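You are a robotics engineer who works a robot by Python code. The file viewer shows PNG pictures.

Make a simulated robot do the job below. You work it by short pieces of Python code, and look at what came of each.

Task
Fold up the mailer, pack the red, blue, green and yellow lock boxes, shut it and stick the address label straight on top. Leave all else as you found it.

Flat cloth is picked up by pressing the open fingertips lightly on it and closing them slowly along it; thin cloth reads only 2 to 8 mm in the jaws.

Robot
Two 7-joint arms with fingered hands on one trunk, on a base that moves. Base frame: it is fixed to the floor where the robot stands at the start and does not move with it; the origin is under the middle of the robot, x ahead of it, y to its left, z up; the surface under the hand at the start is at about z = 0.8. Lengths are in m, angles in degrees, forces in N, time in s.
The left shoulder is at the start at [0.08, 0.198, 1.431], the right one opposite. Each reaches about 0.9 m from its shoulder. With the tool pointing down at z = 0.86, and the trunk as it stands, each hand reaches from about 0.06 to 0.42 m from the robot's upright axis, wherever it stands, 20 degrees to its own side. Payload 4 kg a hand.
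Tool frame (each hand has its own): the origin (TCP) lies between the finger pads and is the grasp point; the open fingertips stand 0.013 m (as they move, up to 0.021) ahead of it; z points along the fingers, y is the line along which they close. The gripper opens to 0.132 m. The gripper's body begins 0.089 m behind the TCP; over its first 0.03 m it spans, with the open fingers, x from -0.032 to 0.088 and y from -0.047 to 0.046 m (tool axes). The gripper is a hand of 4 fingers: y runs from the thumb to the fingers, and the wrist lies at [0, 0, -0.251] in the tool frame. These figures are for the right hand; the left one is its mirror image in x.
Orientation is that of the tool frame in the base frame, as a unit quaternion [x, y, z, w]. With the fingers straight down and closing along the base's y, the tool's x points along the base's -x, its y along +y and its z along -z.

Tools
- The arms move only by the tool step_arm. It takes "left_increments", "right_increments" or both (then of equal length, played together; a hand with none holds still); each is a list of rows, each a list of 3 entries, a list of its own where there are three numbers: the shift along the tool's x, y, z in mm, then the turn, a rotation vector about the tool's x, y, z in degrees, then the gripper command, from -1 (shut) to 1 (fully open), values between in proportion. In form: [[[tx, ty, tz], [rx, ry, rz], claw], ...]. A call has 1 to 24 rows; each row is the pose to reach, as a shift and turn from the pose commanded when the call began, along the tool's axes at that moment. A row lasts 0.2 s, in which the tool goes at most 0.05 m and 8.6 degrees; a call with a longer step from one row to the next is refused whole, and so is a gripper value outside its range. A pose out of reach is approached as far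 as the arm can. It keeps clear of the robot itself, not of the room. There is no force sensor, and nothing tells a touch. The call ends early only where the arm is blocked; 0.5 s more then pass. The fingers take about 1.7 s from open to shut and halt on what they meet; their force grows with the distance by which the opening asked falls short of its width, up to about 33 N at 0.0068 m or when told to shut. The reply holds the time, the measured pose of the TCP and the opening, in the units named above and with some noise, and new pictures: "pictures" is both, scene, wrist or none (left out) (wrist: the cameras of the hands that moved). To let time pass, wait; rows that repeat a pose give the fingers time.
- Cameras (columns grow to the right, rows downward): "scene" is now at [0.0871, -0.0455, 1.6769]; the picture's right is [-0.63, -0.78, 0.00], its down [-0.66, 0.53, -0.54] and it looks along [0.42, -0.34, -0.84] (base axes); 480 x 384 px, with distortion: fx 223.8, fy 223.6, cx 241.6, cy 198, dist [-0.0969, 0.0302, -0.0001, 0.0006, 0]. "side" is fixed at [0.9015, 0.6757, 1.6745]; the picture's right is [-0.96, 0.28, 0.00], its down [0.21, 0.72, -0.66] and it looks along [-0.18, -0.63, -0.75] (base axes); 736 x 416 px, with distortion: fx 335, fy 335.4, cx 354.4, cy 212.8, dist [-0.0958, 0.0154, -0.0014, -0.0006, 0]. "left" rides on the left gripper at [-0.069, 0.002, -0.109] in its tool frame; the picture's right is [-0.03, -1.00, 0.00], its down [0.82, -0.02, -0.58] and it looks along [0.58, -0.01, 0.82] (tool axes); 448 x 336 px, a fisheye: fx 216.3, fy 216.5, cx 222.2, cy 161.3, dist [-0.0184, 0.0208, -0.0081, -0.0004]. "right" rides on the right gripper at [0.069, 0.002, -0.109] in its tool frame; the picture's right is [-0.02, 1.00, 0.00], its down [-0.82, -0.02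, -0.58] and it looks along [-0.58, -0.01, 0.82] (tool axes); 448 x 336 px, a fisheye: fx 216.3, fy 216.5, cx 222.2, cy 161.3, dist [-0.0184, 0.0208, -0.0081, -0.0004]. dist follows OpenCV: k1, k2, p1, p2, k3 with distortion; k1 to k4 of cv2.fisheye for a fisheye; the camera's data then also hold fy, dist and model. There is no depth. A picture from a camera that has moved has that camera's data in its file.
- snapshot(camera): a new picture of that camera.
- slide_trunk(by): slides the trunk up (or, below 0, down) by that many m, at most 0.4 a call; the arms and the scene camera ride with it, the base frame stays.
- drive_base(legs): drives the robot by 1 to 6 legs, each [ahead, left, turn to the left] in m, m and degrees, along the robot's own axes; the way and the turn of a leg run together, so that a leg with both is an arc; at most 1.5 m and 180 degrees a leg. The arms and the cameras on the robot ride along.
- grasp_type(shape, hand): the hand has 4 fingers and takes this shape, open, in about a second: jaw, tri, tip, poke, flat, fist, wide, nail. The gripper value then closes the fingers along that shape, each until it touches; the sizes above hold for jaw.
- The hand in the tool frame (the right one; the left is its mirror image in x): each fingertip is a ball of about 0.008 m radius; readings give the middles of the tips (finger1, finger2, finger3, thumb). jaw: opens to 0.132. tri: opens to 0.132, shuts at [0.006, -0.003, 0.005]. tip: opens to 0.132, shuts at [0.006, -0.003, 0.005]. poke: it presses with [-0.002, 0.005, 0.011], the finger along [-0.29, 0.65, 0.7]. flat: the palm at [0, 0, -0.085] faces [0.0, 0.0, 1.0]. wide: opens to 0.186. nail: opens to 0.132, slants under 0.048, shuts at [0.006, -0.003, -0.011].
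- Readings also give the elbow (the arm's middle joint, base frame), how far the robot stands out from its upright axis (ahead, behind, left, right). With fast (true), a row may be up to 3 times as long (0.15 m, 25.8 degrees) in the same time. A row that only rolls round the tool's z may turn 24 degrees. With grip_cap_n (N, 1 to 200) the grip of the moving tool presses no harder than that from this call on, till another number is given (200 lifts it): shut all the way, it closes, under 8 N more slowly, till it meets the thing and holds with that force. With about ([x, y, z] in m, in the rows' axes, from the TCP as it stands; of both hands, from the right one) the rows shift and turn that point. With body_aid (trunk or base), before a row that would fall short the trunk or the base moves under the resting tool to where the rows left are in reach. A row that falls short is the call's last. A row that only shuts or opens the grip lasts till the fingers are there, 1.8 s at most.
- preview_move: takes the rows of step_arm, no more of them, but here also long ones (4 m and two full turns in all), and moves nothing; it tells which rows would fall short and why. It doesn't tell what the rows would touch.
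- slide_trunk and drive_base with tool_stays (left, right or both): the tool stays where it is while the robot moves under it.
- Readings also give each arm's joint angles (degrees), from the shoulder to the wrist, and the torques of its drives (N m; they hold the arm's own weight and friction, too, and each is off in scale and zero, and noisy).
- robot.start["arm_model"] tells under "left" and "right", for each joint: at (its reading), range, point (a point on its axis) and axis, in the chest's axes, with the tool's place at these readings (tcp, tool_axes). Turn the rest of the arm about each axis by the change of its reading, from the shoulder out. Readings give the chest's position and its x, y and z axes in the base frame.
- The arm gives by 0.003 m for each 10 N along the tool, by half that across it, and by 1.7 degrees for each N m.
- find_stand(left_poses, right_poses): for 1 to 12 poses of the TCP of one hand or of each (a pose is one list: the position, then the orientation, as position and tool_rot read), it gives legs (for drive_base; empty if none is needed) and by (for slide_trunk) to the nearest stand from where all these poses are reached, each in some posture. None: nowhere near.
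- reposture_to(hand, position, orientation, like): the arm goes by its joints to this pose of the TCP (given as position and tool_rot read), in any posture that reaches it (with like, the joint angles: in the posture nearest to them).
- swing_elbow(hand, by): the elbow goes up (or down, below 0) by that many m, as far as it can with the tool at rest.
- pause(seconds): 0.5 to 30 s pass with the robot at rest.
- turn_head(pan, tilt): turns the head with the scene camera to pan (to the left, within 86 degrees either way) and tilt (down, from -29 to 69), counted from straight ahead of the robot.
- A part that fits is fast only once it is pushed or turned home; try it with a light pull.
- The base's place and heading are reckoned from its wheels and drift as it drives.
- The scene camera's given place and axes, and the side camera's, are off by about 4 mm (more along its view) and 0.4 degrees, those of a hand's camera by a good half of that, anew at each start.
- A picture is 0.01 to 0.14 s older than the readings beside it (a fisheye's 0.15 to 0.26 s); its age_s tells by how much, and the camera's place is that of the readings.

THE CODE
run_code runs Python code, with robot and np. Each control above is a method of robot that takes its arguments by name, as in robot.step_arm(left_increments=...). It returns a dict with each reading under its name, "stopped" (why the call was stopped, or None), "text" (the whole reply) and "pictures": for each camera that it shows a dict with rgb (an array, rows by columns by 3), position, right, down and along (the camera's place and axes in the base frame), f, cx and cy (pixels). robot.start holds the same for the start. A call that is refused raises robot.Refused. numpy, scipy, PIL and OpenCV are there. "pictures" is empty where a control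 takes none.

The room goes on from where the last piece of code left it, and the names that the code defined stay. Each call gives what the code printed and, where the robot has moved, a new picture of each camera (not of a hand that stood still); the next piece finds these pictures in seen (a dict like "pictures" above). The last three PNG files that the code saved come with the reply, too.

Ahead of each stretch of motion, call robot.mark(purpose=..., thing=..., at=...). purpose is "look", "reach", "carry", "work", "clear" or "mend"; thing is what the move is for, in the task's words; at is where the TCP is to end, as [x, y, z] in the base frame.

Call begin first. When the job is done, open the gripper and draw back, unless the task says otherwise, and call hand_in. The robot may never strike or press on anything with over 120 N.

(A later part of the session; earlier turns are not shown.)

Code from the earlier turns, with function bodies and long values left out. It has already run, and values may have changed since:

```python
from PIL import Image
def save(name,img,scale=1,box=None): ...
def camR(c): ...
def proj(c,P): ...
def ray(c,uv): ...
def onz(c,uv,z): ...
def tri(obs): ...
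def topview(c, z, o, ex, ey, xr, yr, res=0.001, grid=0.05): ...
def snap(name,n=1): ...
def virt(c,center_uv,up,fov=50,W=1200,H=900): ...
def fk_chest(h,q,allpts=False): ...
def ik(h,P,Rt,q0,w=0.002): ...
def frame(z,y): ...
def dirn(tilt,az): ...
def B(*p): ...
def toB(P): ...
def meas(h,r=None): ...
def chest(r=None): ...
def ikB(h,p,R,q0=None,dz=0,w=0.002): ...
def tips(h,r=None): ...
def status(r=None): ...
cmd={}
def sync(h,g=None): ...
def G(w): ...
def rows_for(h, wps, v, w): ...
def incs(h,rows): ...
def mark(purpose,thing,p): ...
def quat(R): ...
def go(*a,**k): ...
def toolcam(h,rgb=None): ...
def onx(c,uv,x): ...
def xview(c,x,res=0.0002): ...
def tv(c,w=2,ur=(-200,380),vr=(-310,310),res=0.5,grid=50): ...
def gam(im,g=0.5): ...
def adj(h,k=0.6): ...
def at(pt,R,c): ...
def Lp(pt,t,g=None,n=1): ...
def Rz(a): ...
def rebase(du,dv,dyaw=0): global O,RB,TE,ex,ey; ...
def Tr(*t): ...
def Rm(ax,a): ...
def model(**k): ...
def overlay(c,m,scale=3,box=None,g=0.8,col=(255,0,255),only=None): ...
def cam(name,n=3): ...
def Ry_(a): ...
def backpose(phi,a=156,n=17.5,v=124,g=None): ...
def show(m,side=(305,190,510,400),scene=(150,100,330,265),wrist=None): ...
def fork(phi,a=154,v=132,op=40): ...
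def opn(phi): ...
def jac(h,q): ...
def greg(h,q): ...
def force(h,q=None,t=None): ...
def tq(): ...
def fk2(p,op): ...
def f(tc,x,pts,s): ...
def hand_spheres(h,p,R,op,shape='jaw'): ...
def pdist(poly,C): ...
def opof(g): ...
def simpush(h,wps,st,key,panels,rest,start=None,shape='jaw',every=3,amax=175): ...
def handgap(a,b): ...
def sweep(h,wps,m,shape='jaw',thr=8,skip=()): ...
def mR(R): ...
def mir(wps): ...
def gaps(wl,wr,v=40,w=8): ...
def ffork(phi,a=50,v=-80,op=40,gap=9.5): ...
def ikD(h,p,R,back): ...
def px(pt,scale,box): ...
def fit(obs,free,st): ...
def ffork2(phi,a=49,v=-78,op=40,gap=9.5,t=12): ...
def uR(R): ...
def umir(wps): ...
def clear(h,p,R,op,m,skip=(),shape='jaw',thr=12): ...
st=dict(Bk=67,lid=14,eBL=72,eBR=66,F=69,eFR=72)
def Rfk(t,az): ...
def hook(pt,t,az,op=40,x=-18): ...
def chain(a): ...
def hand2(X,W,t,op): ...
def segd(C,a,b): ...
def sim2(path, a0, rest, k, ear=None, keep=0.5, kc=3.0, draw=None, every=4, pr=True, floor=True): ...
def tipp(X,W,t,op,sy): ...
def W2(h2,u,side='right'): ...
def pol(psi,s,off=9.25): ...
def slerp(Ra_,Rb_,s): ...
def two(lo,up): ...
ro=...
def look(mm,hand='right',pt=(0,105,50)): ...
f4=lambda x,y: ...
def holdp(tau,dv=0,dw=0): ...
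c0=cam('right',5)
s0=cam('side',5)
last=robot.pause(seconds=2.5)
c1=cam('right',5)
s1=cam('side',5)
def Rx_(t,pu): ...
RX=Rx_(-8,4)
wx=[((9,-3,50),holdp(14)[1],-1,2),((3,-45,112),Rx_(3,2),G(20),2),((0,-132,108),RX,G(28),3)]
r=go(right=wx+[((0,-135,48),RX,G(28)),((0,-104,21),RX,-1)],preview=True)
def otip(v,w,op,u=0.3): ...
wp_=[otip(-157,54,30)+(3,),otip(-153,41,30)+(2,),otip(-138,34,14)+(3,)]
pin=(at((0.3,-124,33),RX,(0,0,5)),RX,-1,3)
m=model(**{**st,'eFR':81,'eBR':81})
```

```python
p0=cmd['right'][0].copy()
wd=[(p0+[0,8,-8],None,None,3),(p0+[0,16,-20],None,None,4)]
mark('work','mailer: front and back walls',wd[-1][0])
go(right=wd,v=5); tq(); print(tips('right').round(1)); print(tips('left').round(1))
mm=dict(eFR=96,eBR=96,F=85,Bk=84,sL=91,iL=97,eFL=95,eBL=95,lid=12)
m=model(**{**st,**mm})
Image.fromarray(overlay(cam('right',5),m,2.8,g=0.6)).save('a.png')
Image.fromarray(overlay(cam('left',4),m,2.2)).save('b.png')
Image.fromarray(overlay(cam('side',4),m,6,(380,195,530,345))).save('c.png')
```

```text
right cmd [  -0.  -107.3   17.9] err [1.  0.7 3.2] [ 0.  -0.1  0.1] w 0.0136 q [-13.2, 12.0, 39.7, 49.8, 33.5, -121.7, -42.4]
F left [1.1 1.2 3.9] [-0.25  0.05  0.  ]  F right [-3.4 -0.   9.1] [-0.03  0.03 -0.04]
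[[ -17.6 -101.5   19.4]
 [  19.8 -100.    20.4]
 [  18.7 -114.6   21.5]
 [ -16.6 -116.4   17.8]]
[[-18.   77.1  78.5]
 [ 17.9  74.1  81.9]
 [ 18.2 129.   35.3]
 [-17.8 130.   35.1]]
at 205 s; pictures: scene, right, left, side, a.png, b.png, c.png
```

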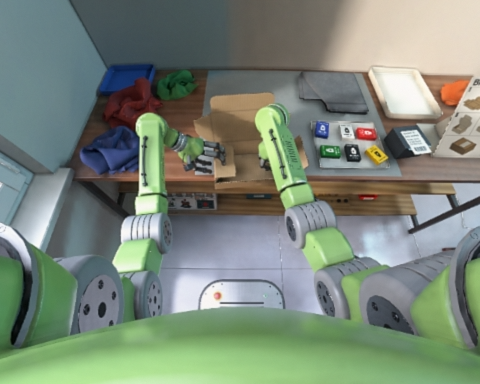

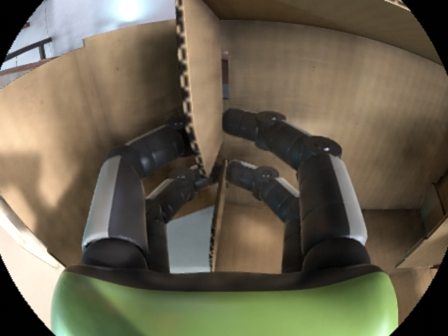

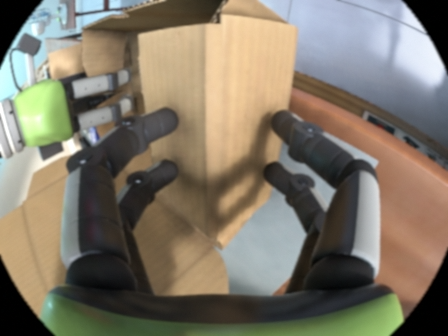

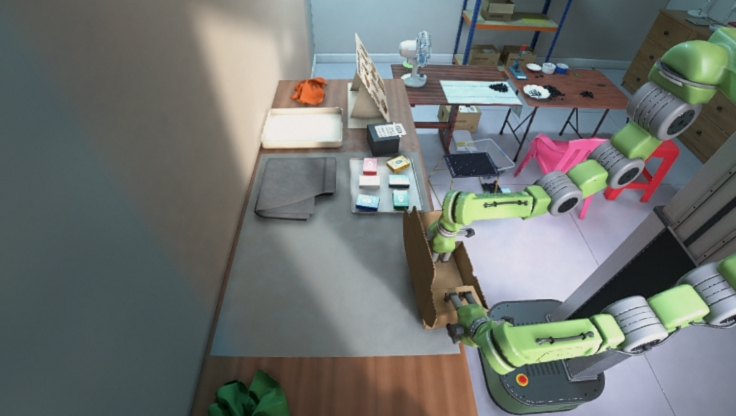

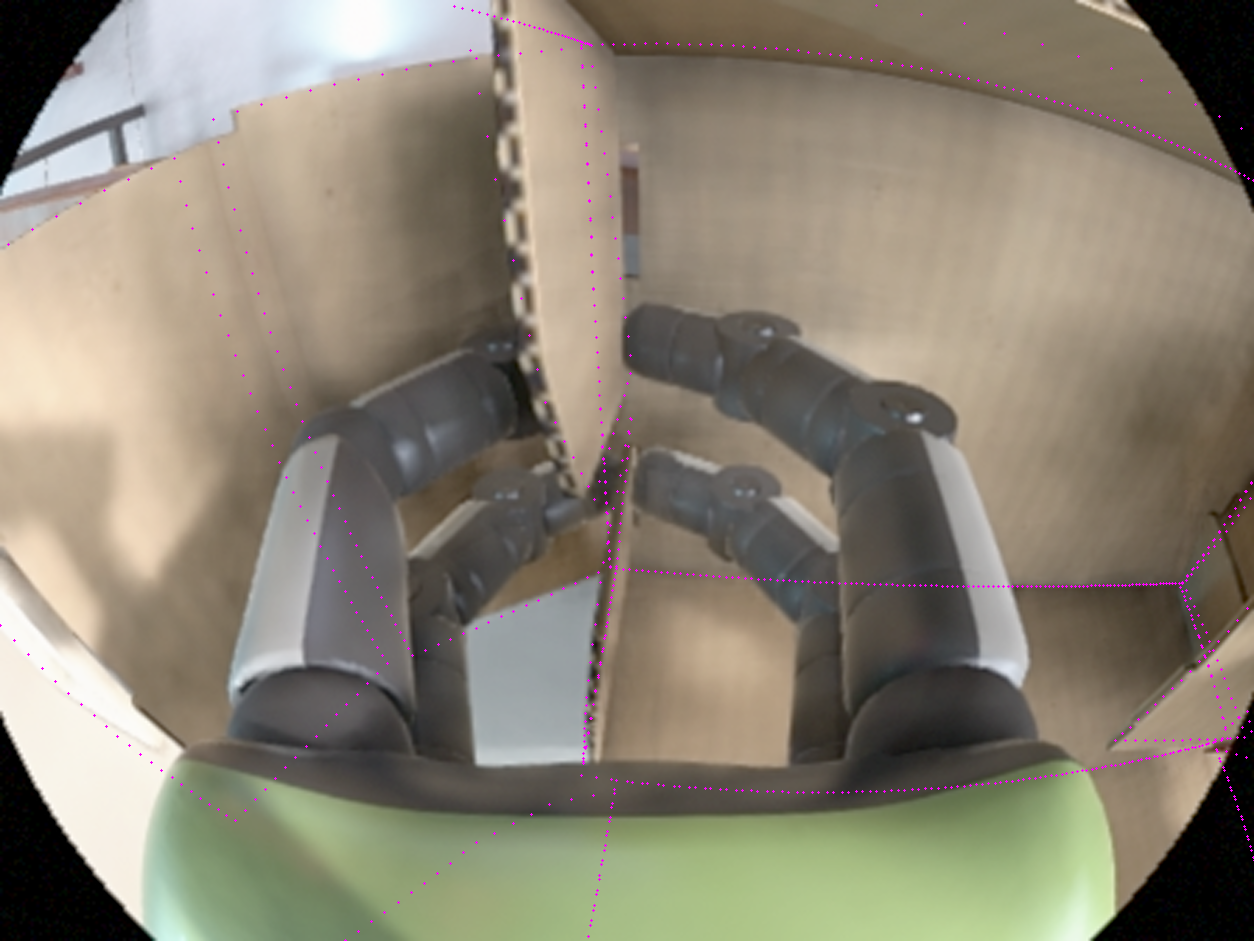

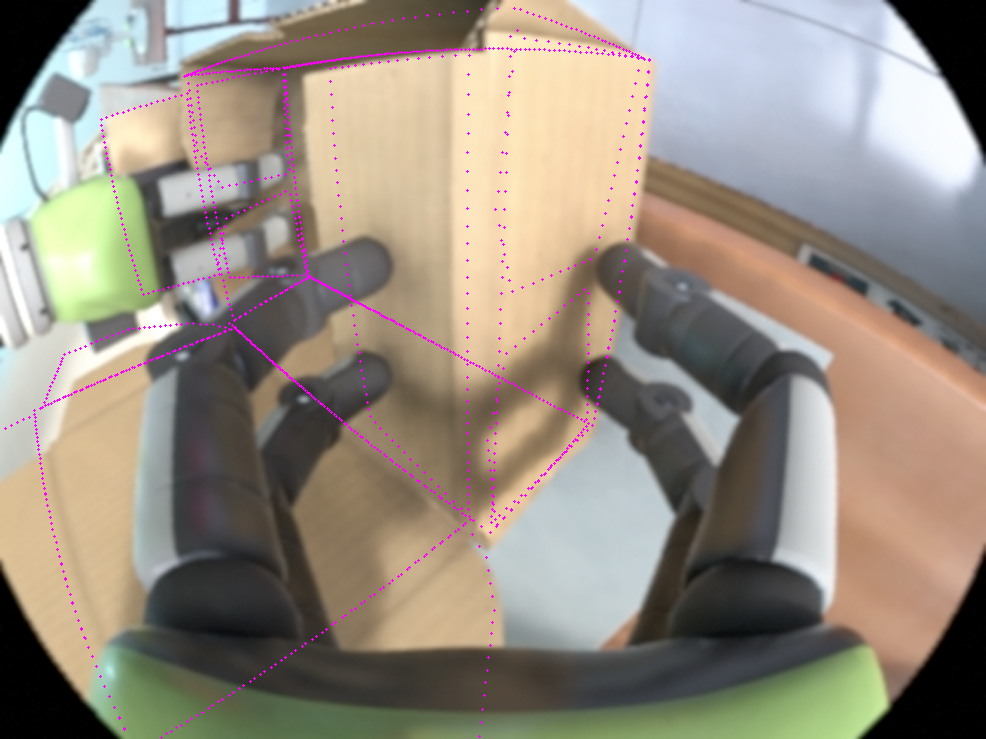

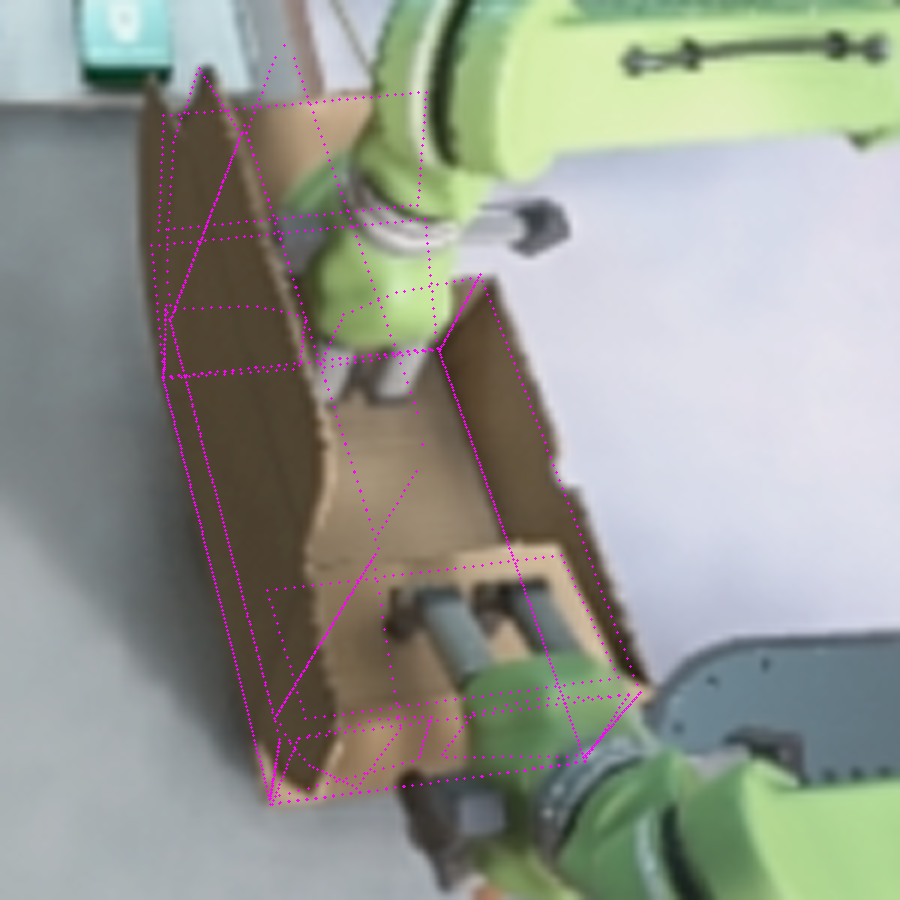

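```python
wd=[(p0+[0.5,17,-25.5],None,None,3)]
mark('work','mailer: front and back walls',wd[-1][0])
go(right=wd,v=5); tq(); print(tips('right').round(1)); print(tips('left').round(1))
mm=dict(eFR=96,eBR=96,F=85,Bk=83,sL=92,iL=97,eFL=98,eBL=100,lid=9)
m=model(**{**st,**mm})
Image.fromarray(overlay(cam('right',5),m,5,(330,60,448,290),g=0.6)).save('a.png')
Image.fromarray(overlay(cam('scene',5),m,9,(190,85,310,200))).save('b.png')
Image.fromarray(overlay(cam('side',4),m,6,(380,195,530,345))).save('c.png')
```

```text
right cmd [   0.5 -106.3   12.4] err [1.3 1.7 3.9] [ 0.  -0.1  0.1] w 0.0131 q [-13.2, 12.2, 39.0, 49.7, 32.9, -120.7, -42.8]
F left [0.1 1.3 2.6] [-0.14  0.09 -0.04]  F right [-3.6 -0.3  8.7] [ 0.19 -0.09 -0.03]
[[ -16.2  -98.9   13.2]
 [  20.6  -98.    15.6]
 [  19.5 -112.6   16.7]
 [ -15.7 -113.9   14.2]]
[[-17.2  75.1  80.5]
 [ 18.6  74.7  81. ]
 [ 19.1 129.6  34.4]
 [-16.9 130.6  34.2]]
at 206 s; pictures: scene, right, side, a.png, b.png, c.png
```

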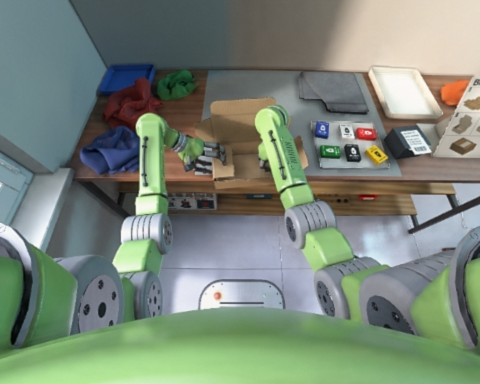

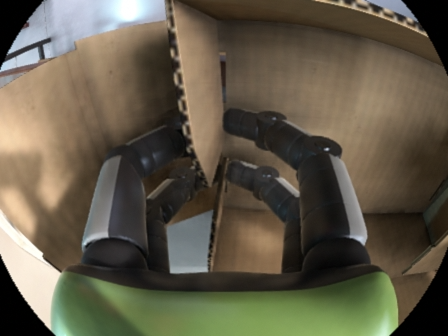

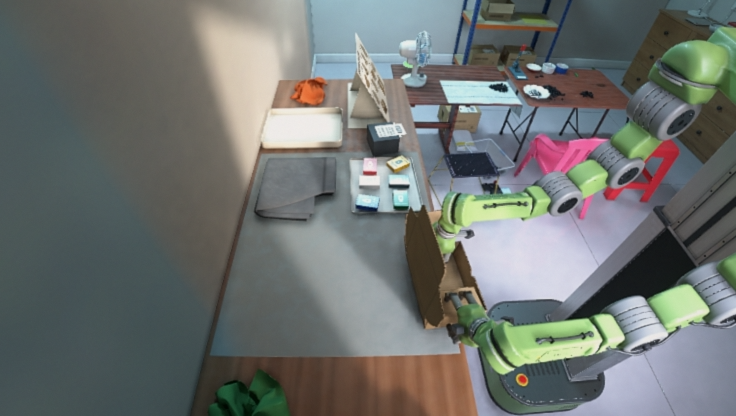

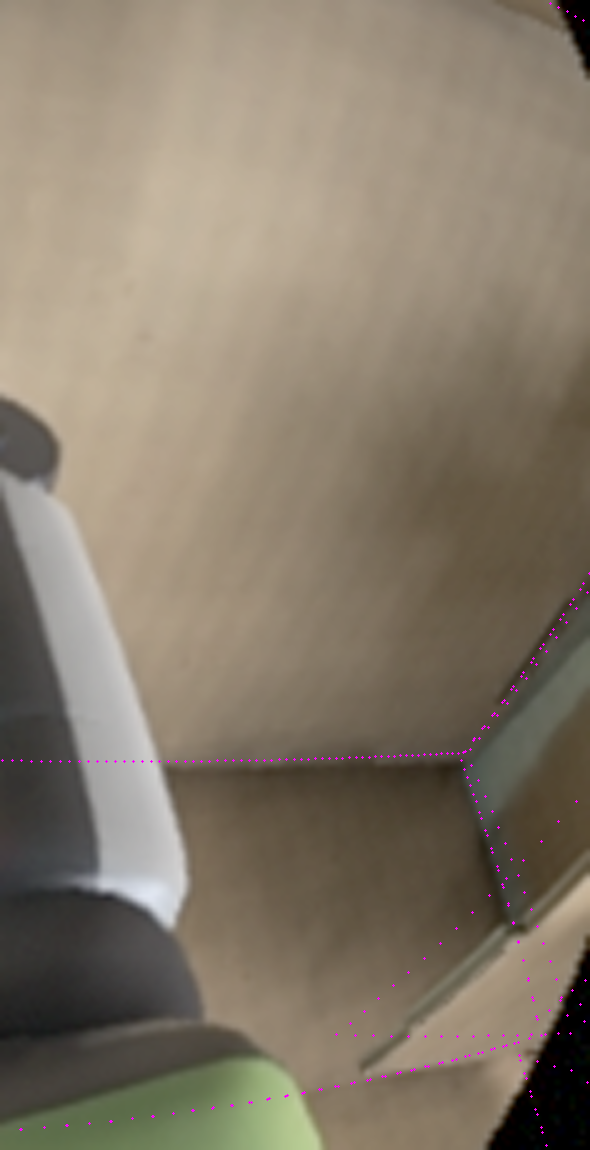

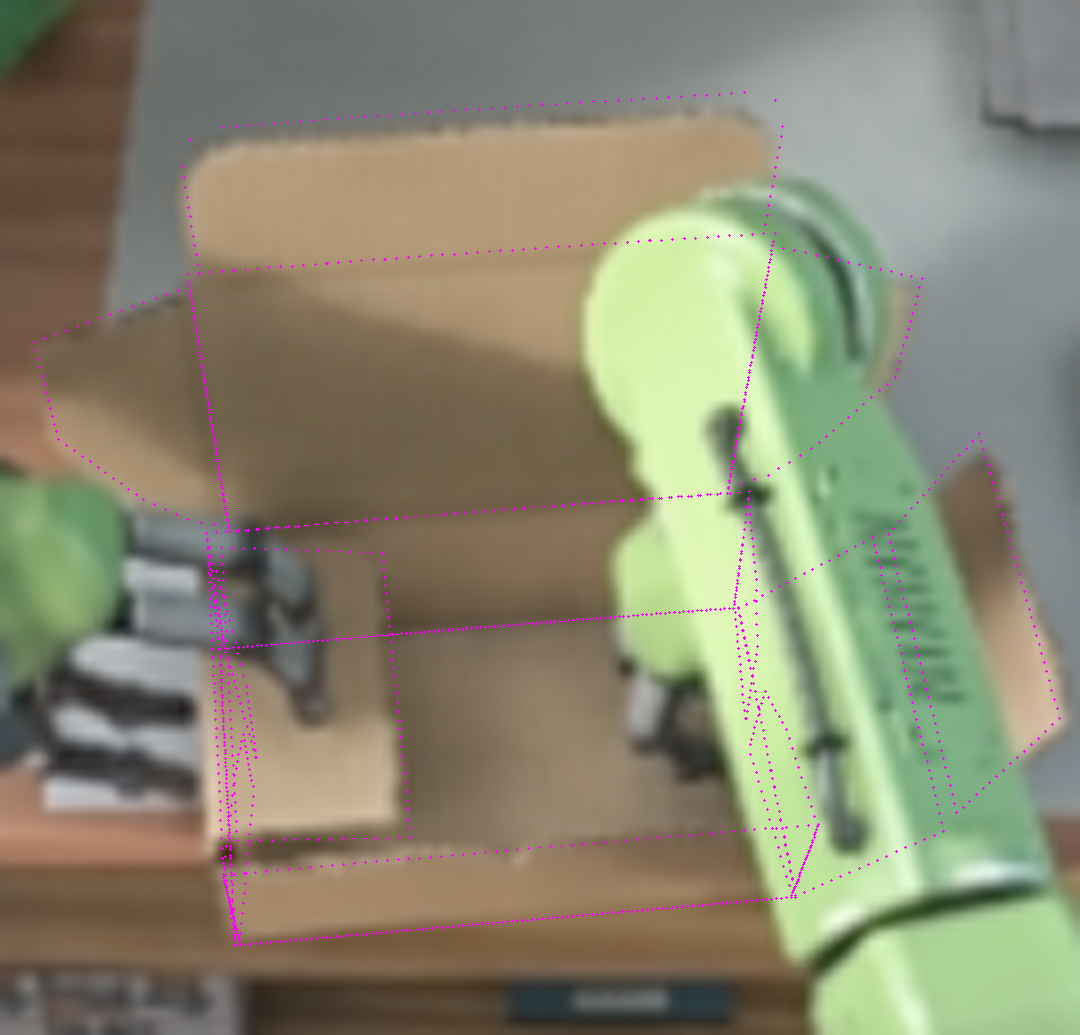

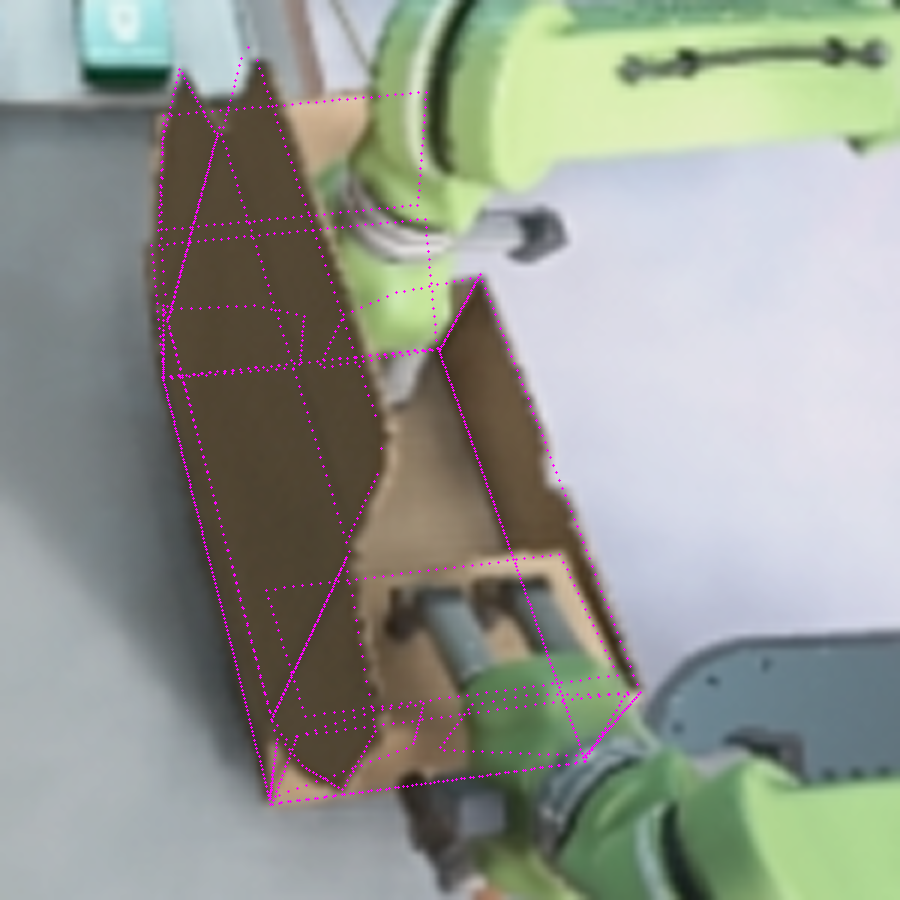

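```python
st.update(F=85,Bk=83,lid=9,eFR=96,eBR=96,eFL=93,eBL=93)
r3=[two((-126,35),(-70,65)),two((-125.5,36),(-73,50)),two((-125.5,34),(-82,37))]; print(np.round(r3,1))
wl=[W2(x,-2,'left')+(4,) for x in r3]
gaps(wl,None); sweep('left',wl,model(**st),skip=('sL','iL'),thr=10)
mark('work','mailer: left inner wall',wl[-1][0])
go(left=wl,v=8,w=6); tq(); print(tips('left').round(1))
m=model(**{**st,'sL':90,'iL':155})
Image.fromarray(overlay(cam('left',4),m,2.5)).save('a.png')
Image.fromarray(overlay(cam('scene',5),m,9,(190,85,310,200))).save('b.png')
Image.fromarray(overlay(cam('right',5),m,5,(330,60,448,290),g=0.6)).save('c.png')
```

```text
[[-100.4   54.4   28.2   47.5]
 [-100.5   47.8   14.9   38.3]
 [-104.1   40.5    3.9   27.6]]
hand gaps [109, 107, 106, 104, 104, 102, 99, 97, 97, 96, 96, 86]
left [ -2. 103.  59.] {'eFL': (8, 'f-1-1_0'), 'eBL': (9, 'f+1-1_0')}
left [ -2. 102.  57.] {'eFL': (7, 'f-1-1_0'), 'eBL': (8, 'f+1-1_0')}
left [ -2. 100.  54.] {'eFL': (6, 'f-1-1_0'), 'eBL': (7, 'f+1-1_0')}
left [ -2. 100.  52.] {'eFL': (6, 'f-1-1_0'), 'eBL': (7, 'f+1-1_0')}
left [ -2. 100.  50.] {'eFL': (6, 'f-1-1_0'), 'eBL': (6, 'f+1-1_0')}
left [ -2. 101.  48.] {'eFL': (6, 'f-1-1_0'), 'eBL': (6, 'f+1-1_0')}
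left [ -2. 102.  45.] {'eFL': (6, 'f-1-1_0'), 'eBL': (6, 'f+1-1_0')}
left [ -2. 103.  43.] {'eFL': (6, 'f-1-1_0'), 'eBL': (6, 'f+1-1_0')}
left [ -2. 104.  40.] {'eFL': (6, 'f-1-1_0'), 'eBL': (6, 'f+1-1_0')}
left cmd [ -2.  104.1  40.5] err [ 3.1  2.5 -1. ] [0.1 0.4 0.1] w 0.0219 q [-10.1, 9.5, 43.8, 51.7, 51.6, -131.1, -25.4]
F left [ 0.4  4.  -0.1] [0.   0.15 0.03]  F right [-0.2 -1.2  5.3] [-0.05  0.06 -0.04]
[[-16.8  95.4  38.7]
 [ 19.1  95.5  37.9]
 [ 19.4 119.5  35.9]
 [-17.  119.1  36.3]]
at 209 s; pictures: scene, left, side, a.png, b.png, c.png
```

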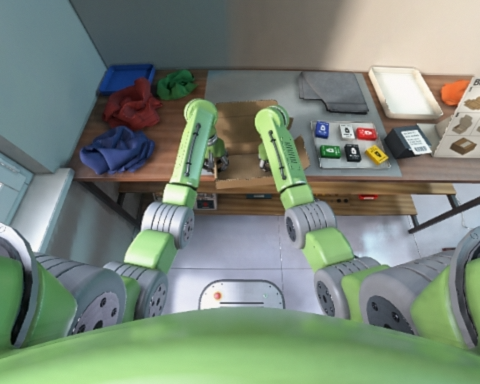

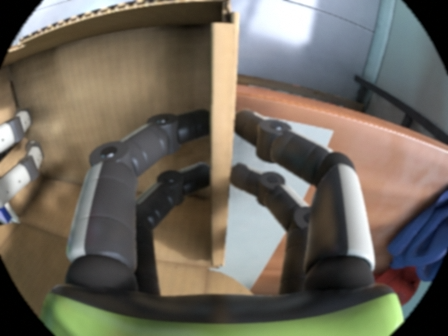

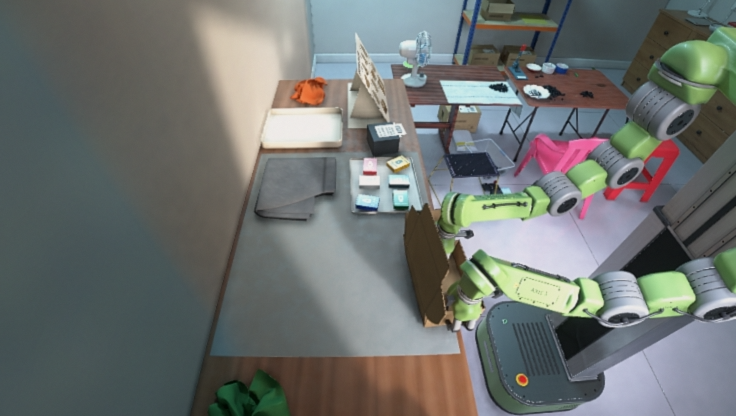

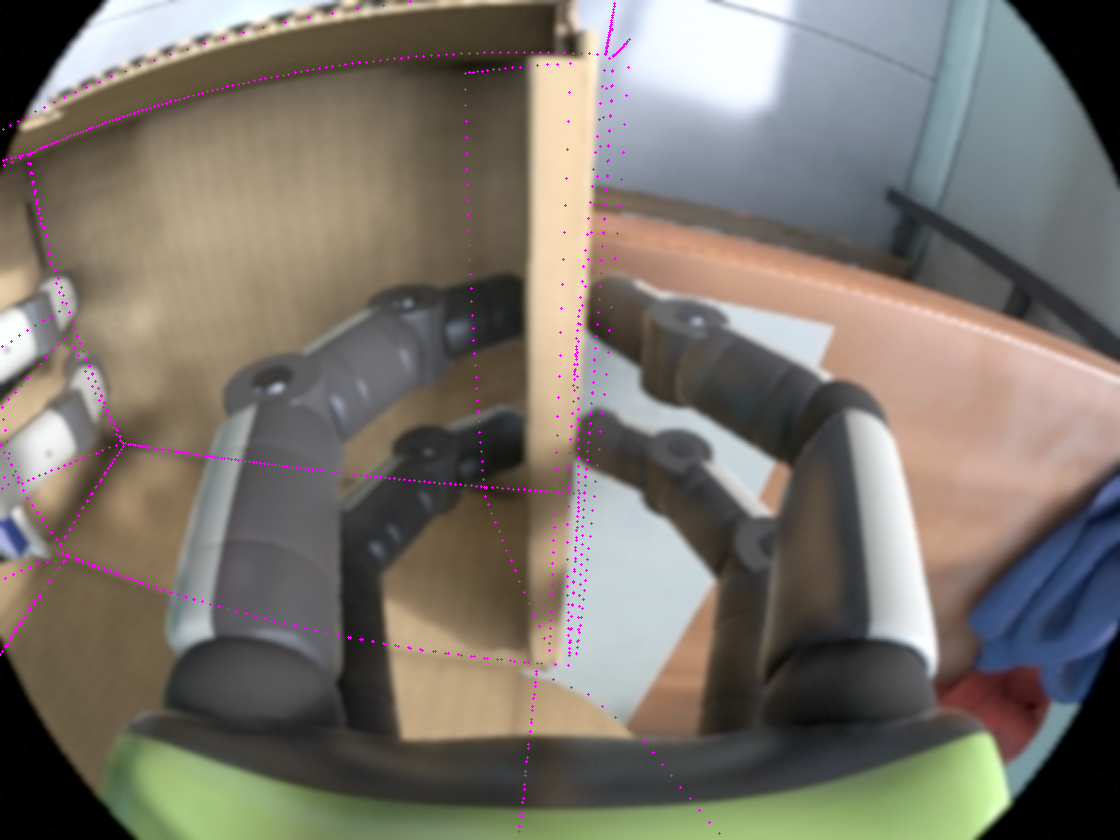

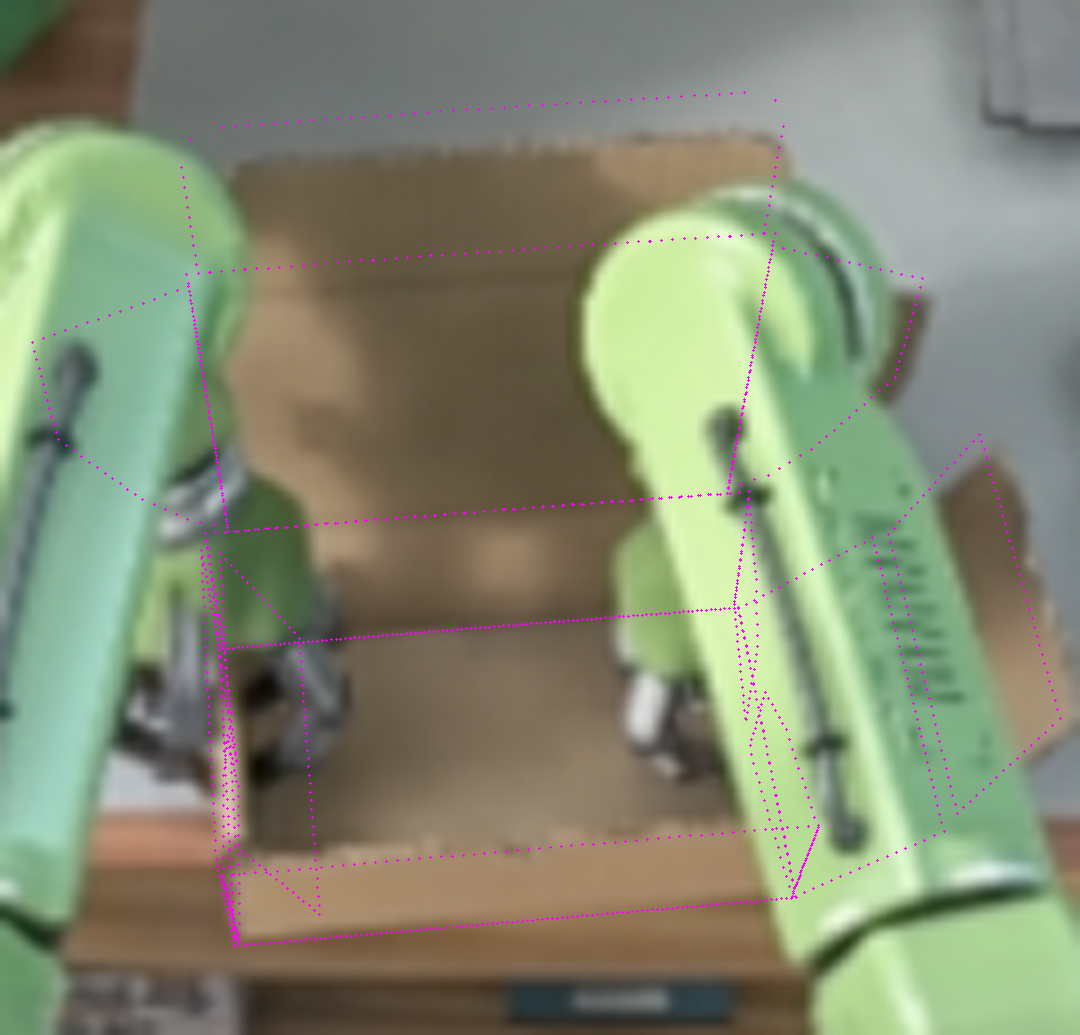

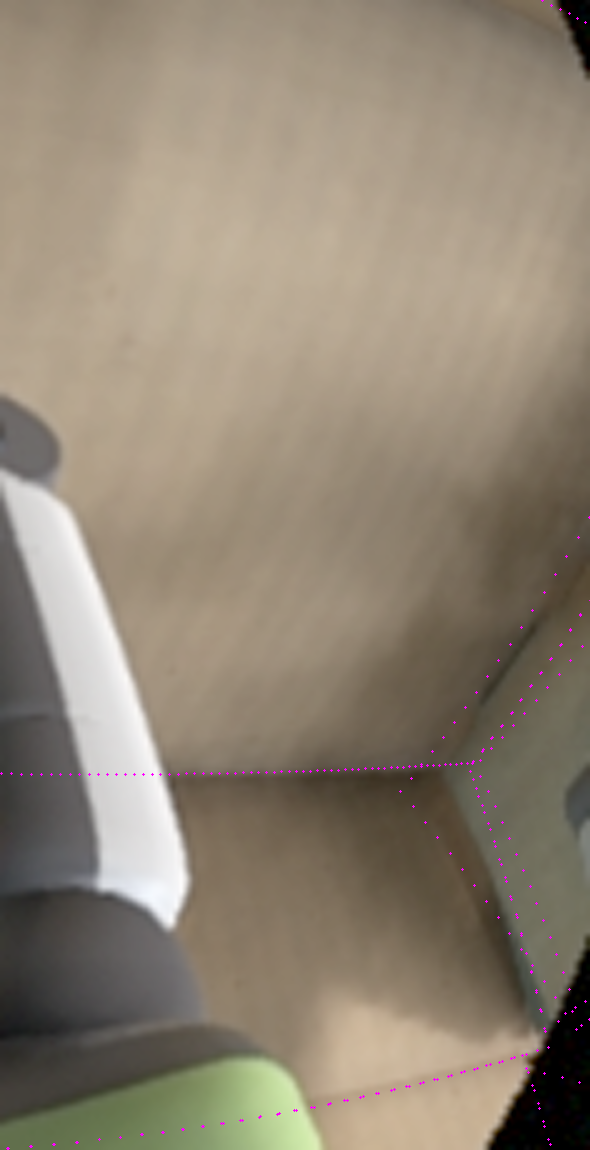

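```python
c0=cam('right',6); l0=cam('left',5)
Rz0=W2((0,0,0,0),0,'left')[1]
mark('work','mailer: left inner wall tabs',(-1,107,35))
go(left=[((-1,107,40.5),Rz0,-1,2)],grip_cap_n=22); tq(); print(tips('left').round(1))
go(left=[((-1,107,34),Rz0,-1,4)]); tq(); print(tips('left').round(1)); print(last['text'][:1500])
c1=cam('right',6); l1=cam('left',5)
Image.fromarray(np.hstack([overlay(c,{},9,(395,160,448,280),g=0.5) for c in (c0,c1)])).save('a.png')
Image.fromarray(np.hstack([overlay(c,{},4,(150,0,290,290),g=0.8) for c in (l0,l1)])).save('b.png')
```

```text
left cmd [ -1.  107.   40.5] err [-0.2 -0.2 -0.9] [-0.3 -0.  -0.3] w 0.0144 q [-11.8, 10.0, 43.7, 51.1, 48.7, -132.2, -24.1]
F left [ 0.8 -0.3 -1.1] [-0.05 -0.08  0.03]  F right [ 0.2 -0.8  4.9] [-0.01  0.01 -0.02]
[[-19.6  97.5  38. ]
 [ 17.   97.6  37.4]
 [ 16.7 117.   36.3]
 [-19.1 117.3  37.1]]
left cmd [ -1. 107.  34.] err [3.  0.6 5.1] [-0.3 -0.3 -0.1] w 0.0151 q [-11.8, 10.3, 43.2, 51.1, 48.2, -131.5, -24.7]
F left [-4.1  1.4 11.1] [-0.09 -0.1   0.08]  F right [ 0.4 -0.5  5.1] [ 0.05 -0.11 -0.05]
[[-16.3  98.3  37.5]
 [ 20.3  98.5  36.9]
 [ 19.9 117.9  35.9]
 [-15.9 118.1  36.6]]
time: 211.7
left_position: [0.5468, 0.3977, 0.8391]
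left_tool_rot: [0.996, -0.084, 0.002, 0.003]
left_grip_width: 0.0151
left_shape: jaw
left_fingertips: [[-0.0183, 0.0094, 0.0016], [0.0183, 0.0091, 0.0023], [0.0179, -0.0103, 0.0032], [-0.0179, -0.0104, 0.0024]]
left_joint angles: [-11.8, 10.3, 43.2, 51.1, 48.2, -131.5, -24.7]
left_joint torques: [-0.18, 11.37, 8.78, 3.77, -0.07, 0.42, 0.01]
left_elbow: [0.2721, 0.5384, 1.0514]
right_position: [0.5109, 0.1872, 0.8157]
right_tool_rot: [0.081, 0.994, -0.071, 0.031]
right_grip_width: 0.013
right_shape: jaw
right_fingertips: [[0.018, 0.0048, 0.0013], [-0.018, 0.0069, 0.002], [-0.0181, -0.0066, 0.0021], [0.0191, -0.0093, 0.0032]]
right_joint angles: [-13.2, 12.4, 38.7, 49.5, 32.7, -120.2, -43.0]
right_joint torques: [-0.59, 11.18, 9.47, 4.39, 0.02, -0.11, 0.0]
right_elbow: [0.1894, 0.2326, 1.0437]
left joints allow a turn about the tool's z of: [150.0, -210.0]
trunk travel left (down, up): [-0.695, 0.145]
robot x, y, heading: [-0.0238, 0.4541, -15.5]
stands out: [0.623, 0.275, 0.278, 0.279]
chest position: [-0.0228, 0.4521, 1.2843]
chest axes: [[0.9649, -0.2625, -0.0009], [0.2625, 0.9649, 0.0], [0.0009, -0.0002, 1.0]]
head pan, tilt: [0.1, 64.0]
at 212 s; pictures: scene, left, side, a.png, b.png
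```

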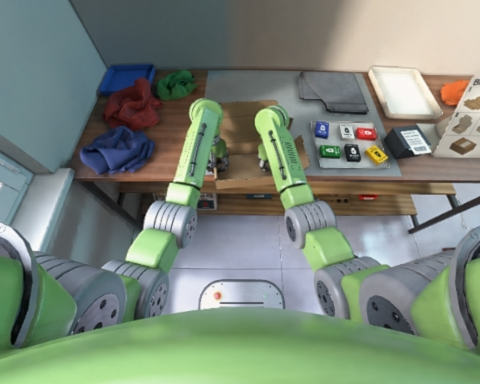

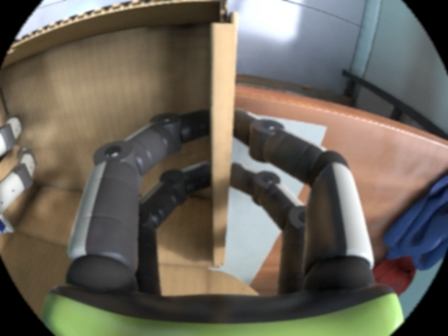

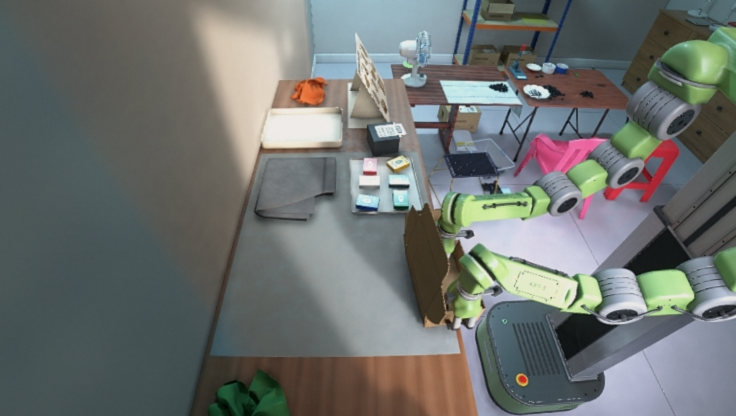

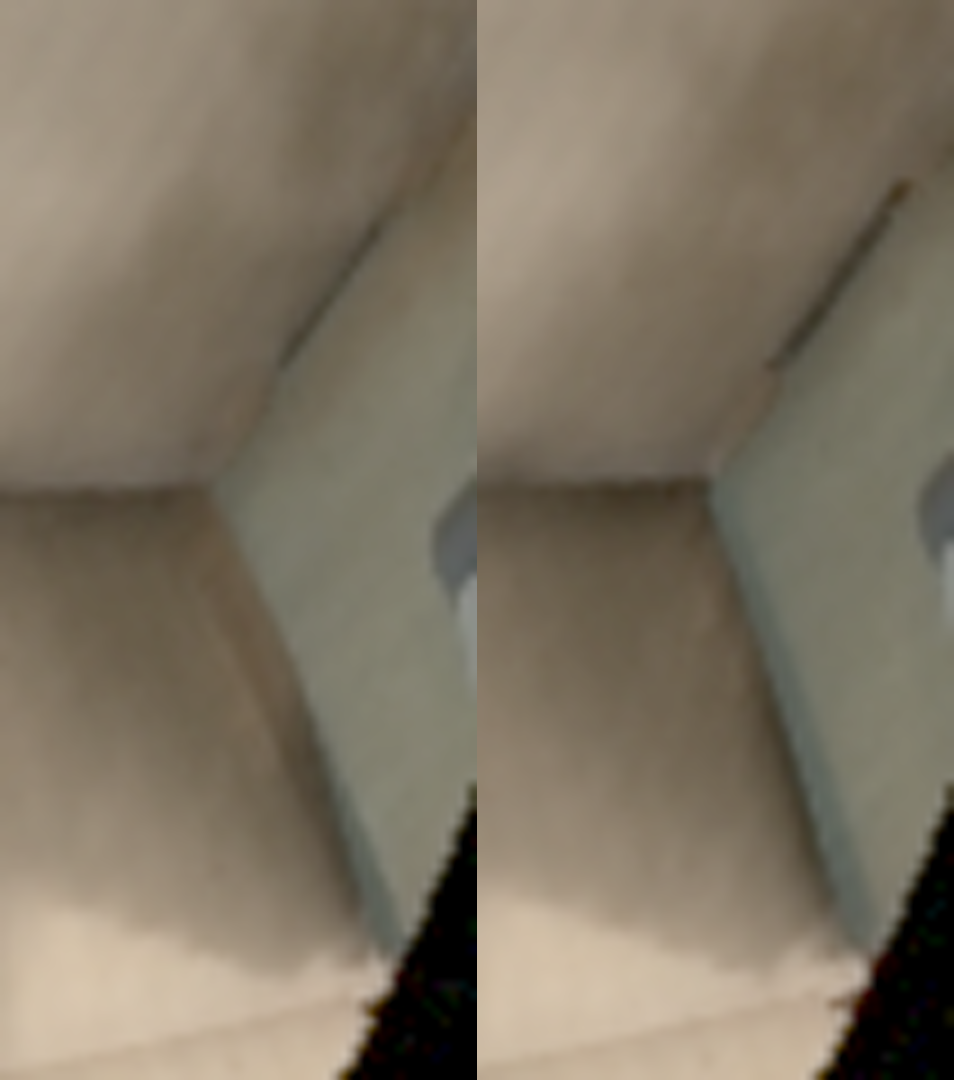

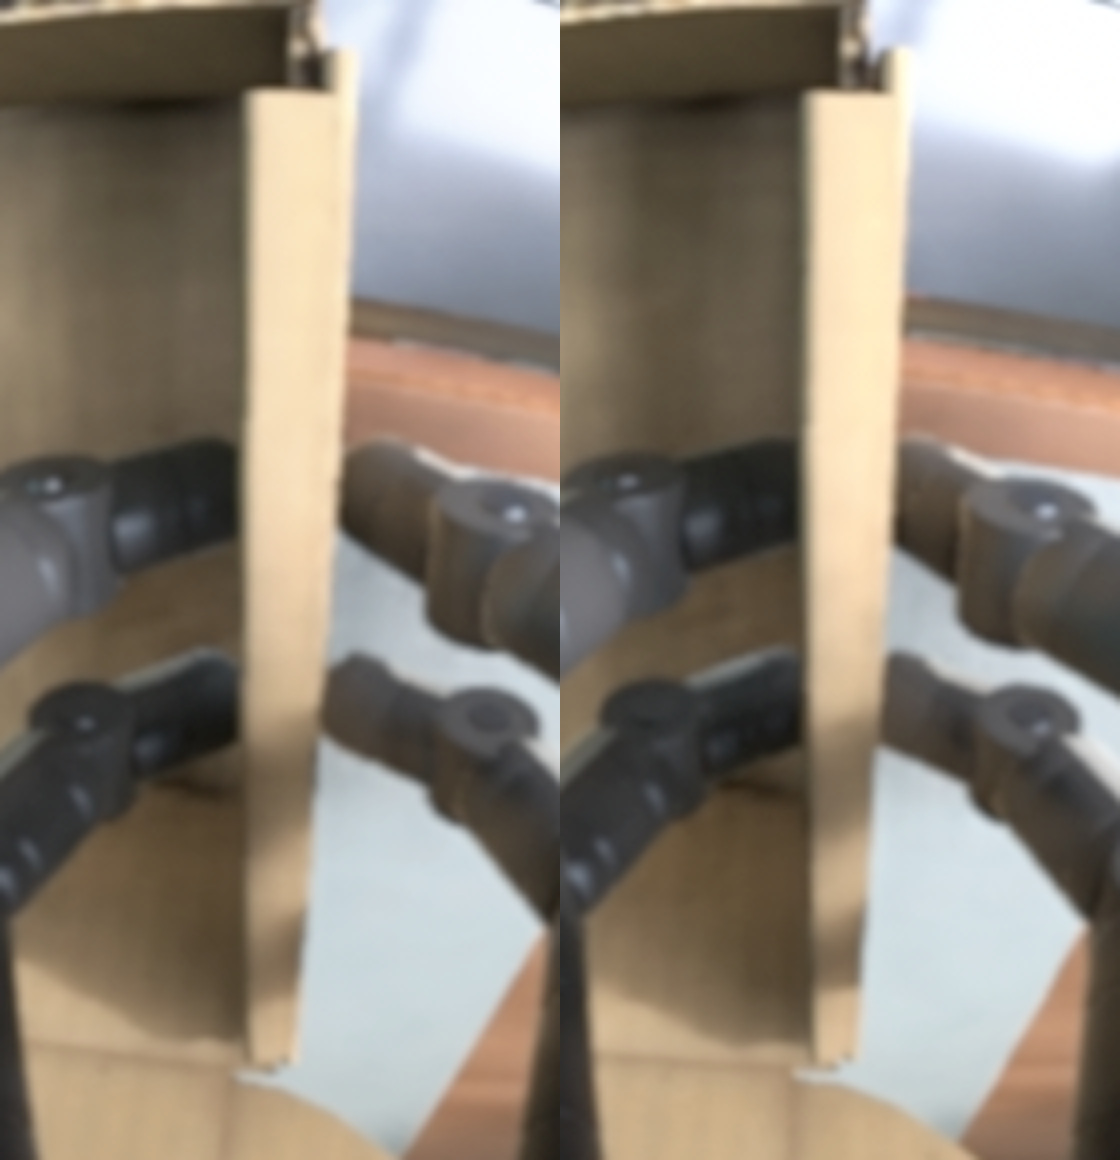

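```python
st.update(sL=90,iL=180,eFL=90,eBL=90,eFR=84,eBR=84,Bk=85,F=86)
pr=cmd['right'][0].copy()
wa=[(pr+[0,0,5],RX,G(22),3),((0,-110,85),RX,G(24),2),((-2,-145,150),Rfk(12,90),G(70)),W2(tipp(-224,128,42,100,-1),-3)]
wb=[W2(tipp(-212,66,56,100,-1),-3),W2(tipp(-182,33,61,100,-1),-3),W2(tipp(*pol(44,57),62,100,-1),-3)]
sweep('right',wa+wb,model(**{**st,'v':-3}),thr=6); gaps(None,wa+wb)
r=go(right=wa+wb+[W2(x,-2) for x in ro],preview=True)
if 'every row is in reach' in r['text']:
    mark('reach','mailer: right side wall',wb[-1][0])
    go(right=wa[:2]); c=cam('right',5)
    Image.fromarray(gam(tv(c,2.5,(-100,100),(-140,140),0.25,10),0.55)).save('a.png')
    Image.fromarray(overlay(c,model(**{**st,'v':-3}),2.8,g=0.6)).save('b.png')
    Image.fromarray(overlay(cam('side',4),model(**{**st,'v':-3}),6,(380,195,530,345))).save('c.png'); tq()
```

```text
right [   0. -106.   17.] {'base': (-2, 'f+1+1_0'), 'eFR': (-6, 'f+1-1_0'), 'eBR': (-6, 'f-1-1_0'), 'sR': (-4, 'f+1-1_0'), 'table': (1, 'f+1+1_0')}
right [   0. -107.   27.] {'eFR': (-5, 'f+1-1_0'), 'eBR': (-5, 'f-1-1_0'), 'sR': (3, 'f+1-1_0')}
right [   0. -107.   37.] {'eFR': (-5, 'f+1-1_0'), 'eBR': (-5, 'f-1-1_0')}
right [   0. -108.   46.] {'eFR': (-4, 'f+1-1_0'), 'eBR': (-4, 'f-1-1_0')}
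right [   0. -108.   56.] {'eFR': (-3, 'f+1-1_0'), 'eBR': (-4, 'f-1-1_0')}
right [   0. -109.   66.] {'eFR': (-2, 'f+1-1_0'), 'eBR': (-2, 'f-1-1_0')}
right [   0. -109.   75.] {'eFR': (5, 'f+1-1_0'), 'eBR': (6, 'f-1-1_0')}
right [  -3. -149.   87.] {'sR': (0, 'f+1-1_0'), 'iR': (6, 'f-1-1_0')}
right [  -3. -140.   88.] {'sR': (-7, 'f+1-1_0'), 'iR': (2, 'f+1-1_0')}
hand gaps [71, 70, 70, 72, 79, 119, 134, 147, 159, 170, 182, 195, 196, 199, 178, 160]
31 rows; every row is in reach
right fingertips at the last pose, as now bent (base frame): [[0.489, 0.19, 0.834], [0.525, 0.186, 0.833], [0.523, 0.173, 0.833], [0.486, 0.177, 0.832]]
right cmd [   0. -110.   85.] err [0.5 0.5 0.5] [ 0.2 -0.  -0.1] w 0.0233 q [-12.9, 12.1, 45.7, 52.6, 43.0, -136.7, -34.3]
F left [-3.9  1.3 10.4] [-0.04 -0.05  0.02]  F right [ 0.9 -0.3 -1.1] [ 0.01 -0.1   0.01]
at 214 s; pictures: scene, right, side, a.png, b.png, c.png
```

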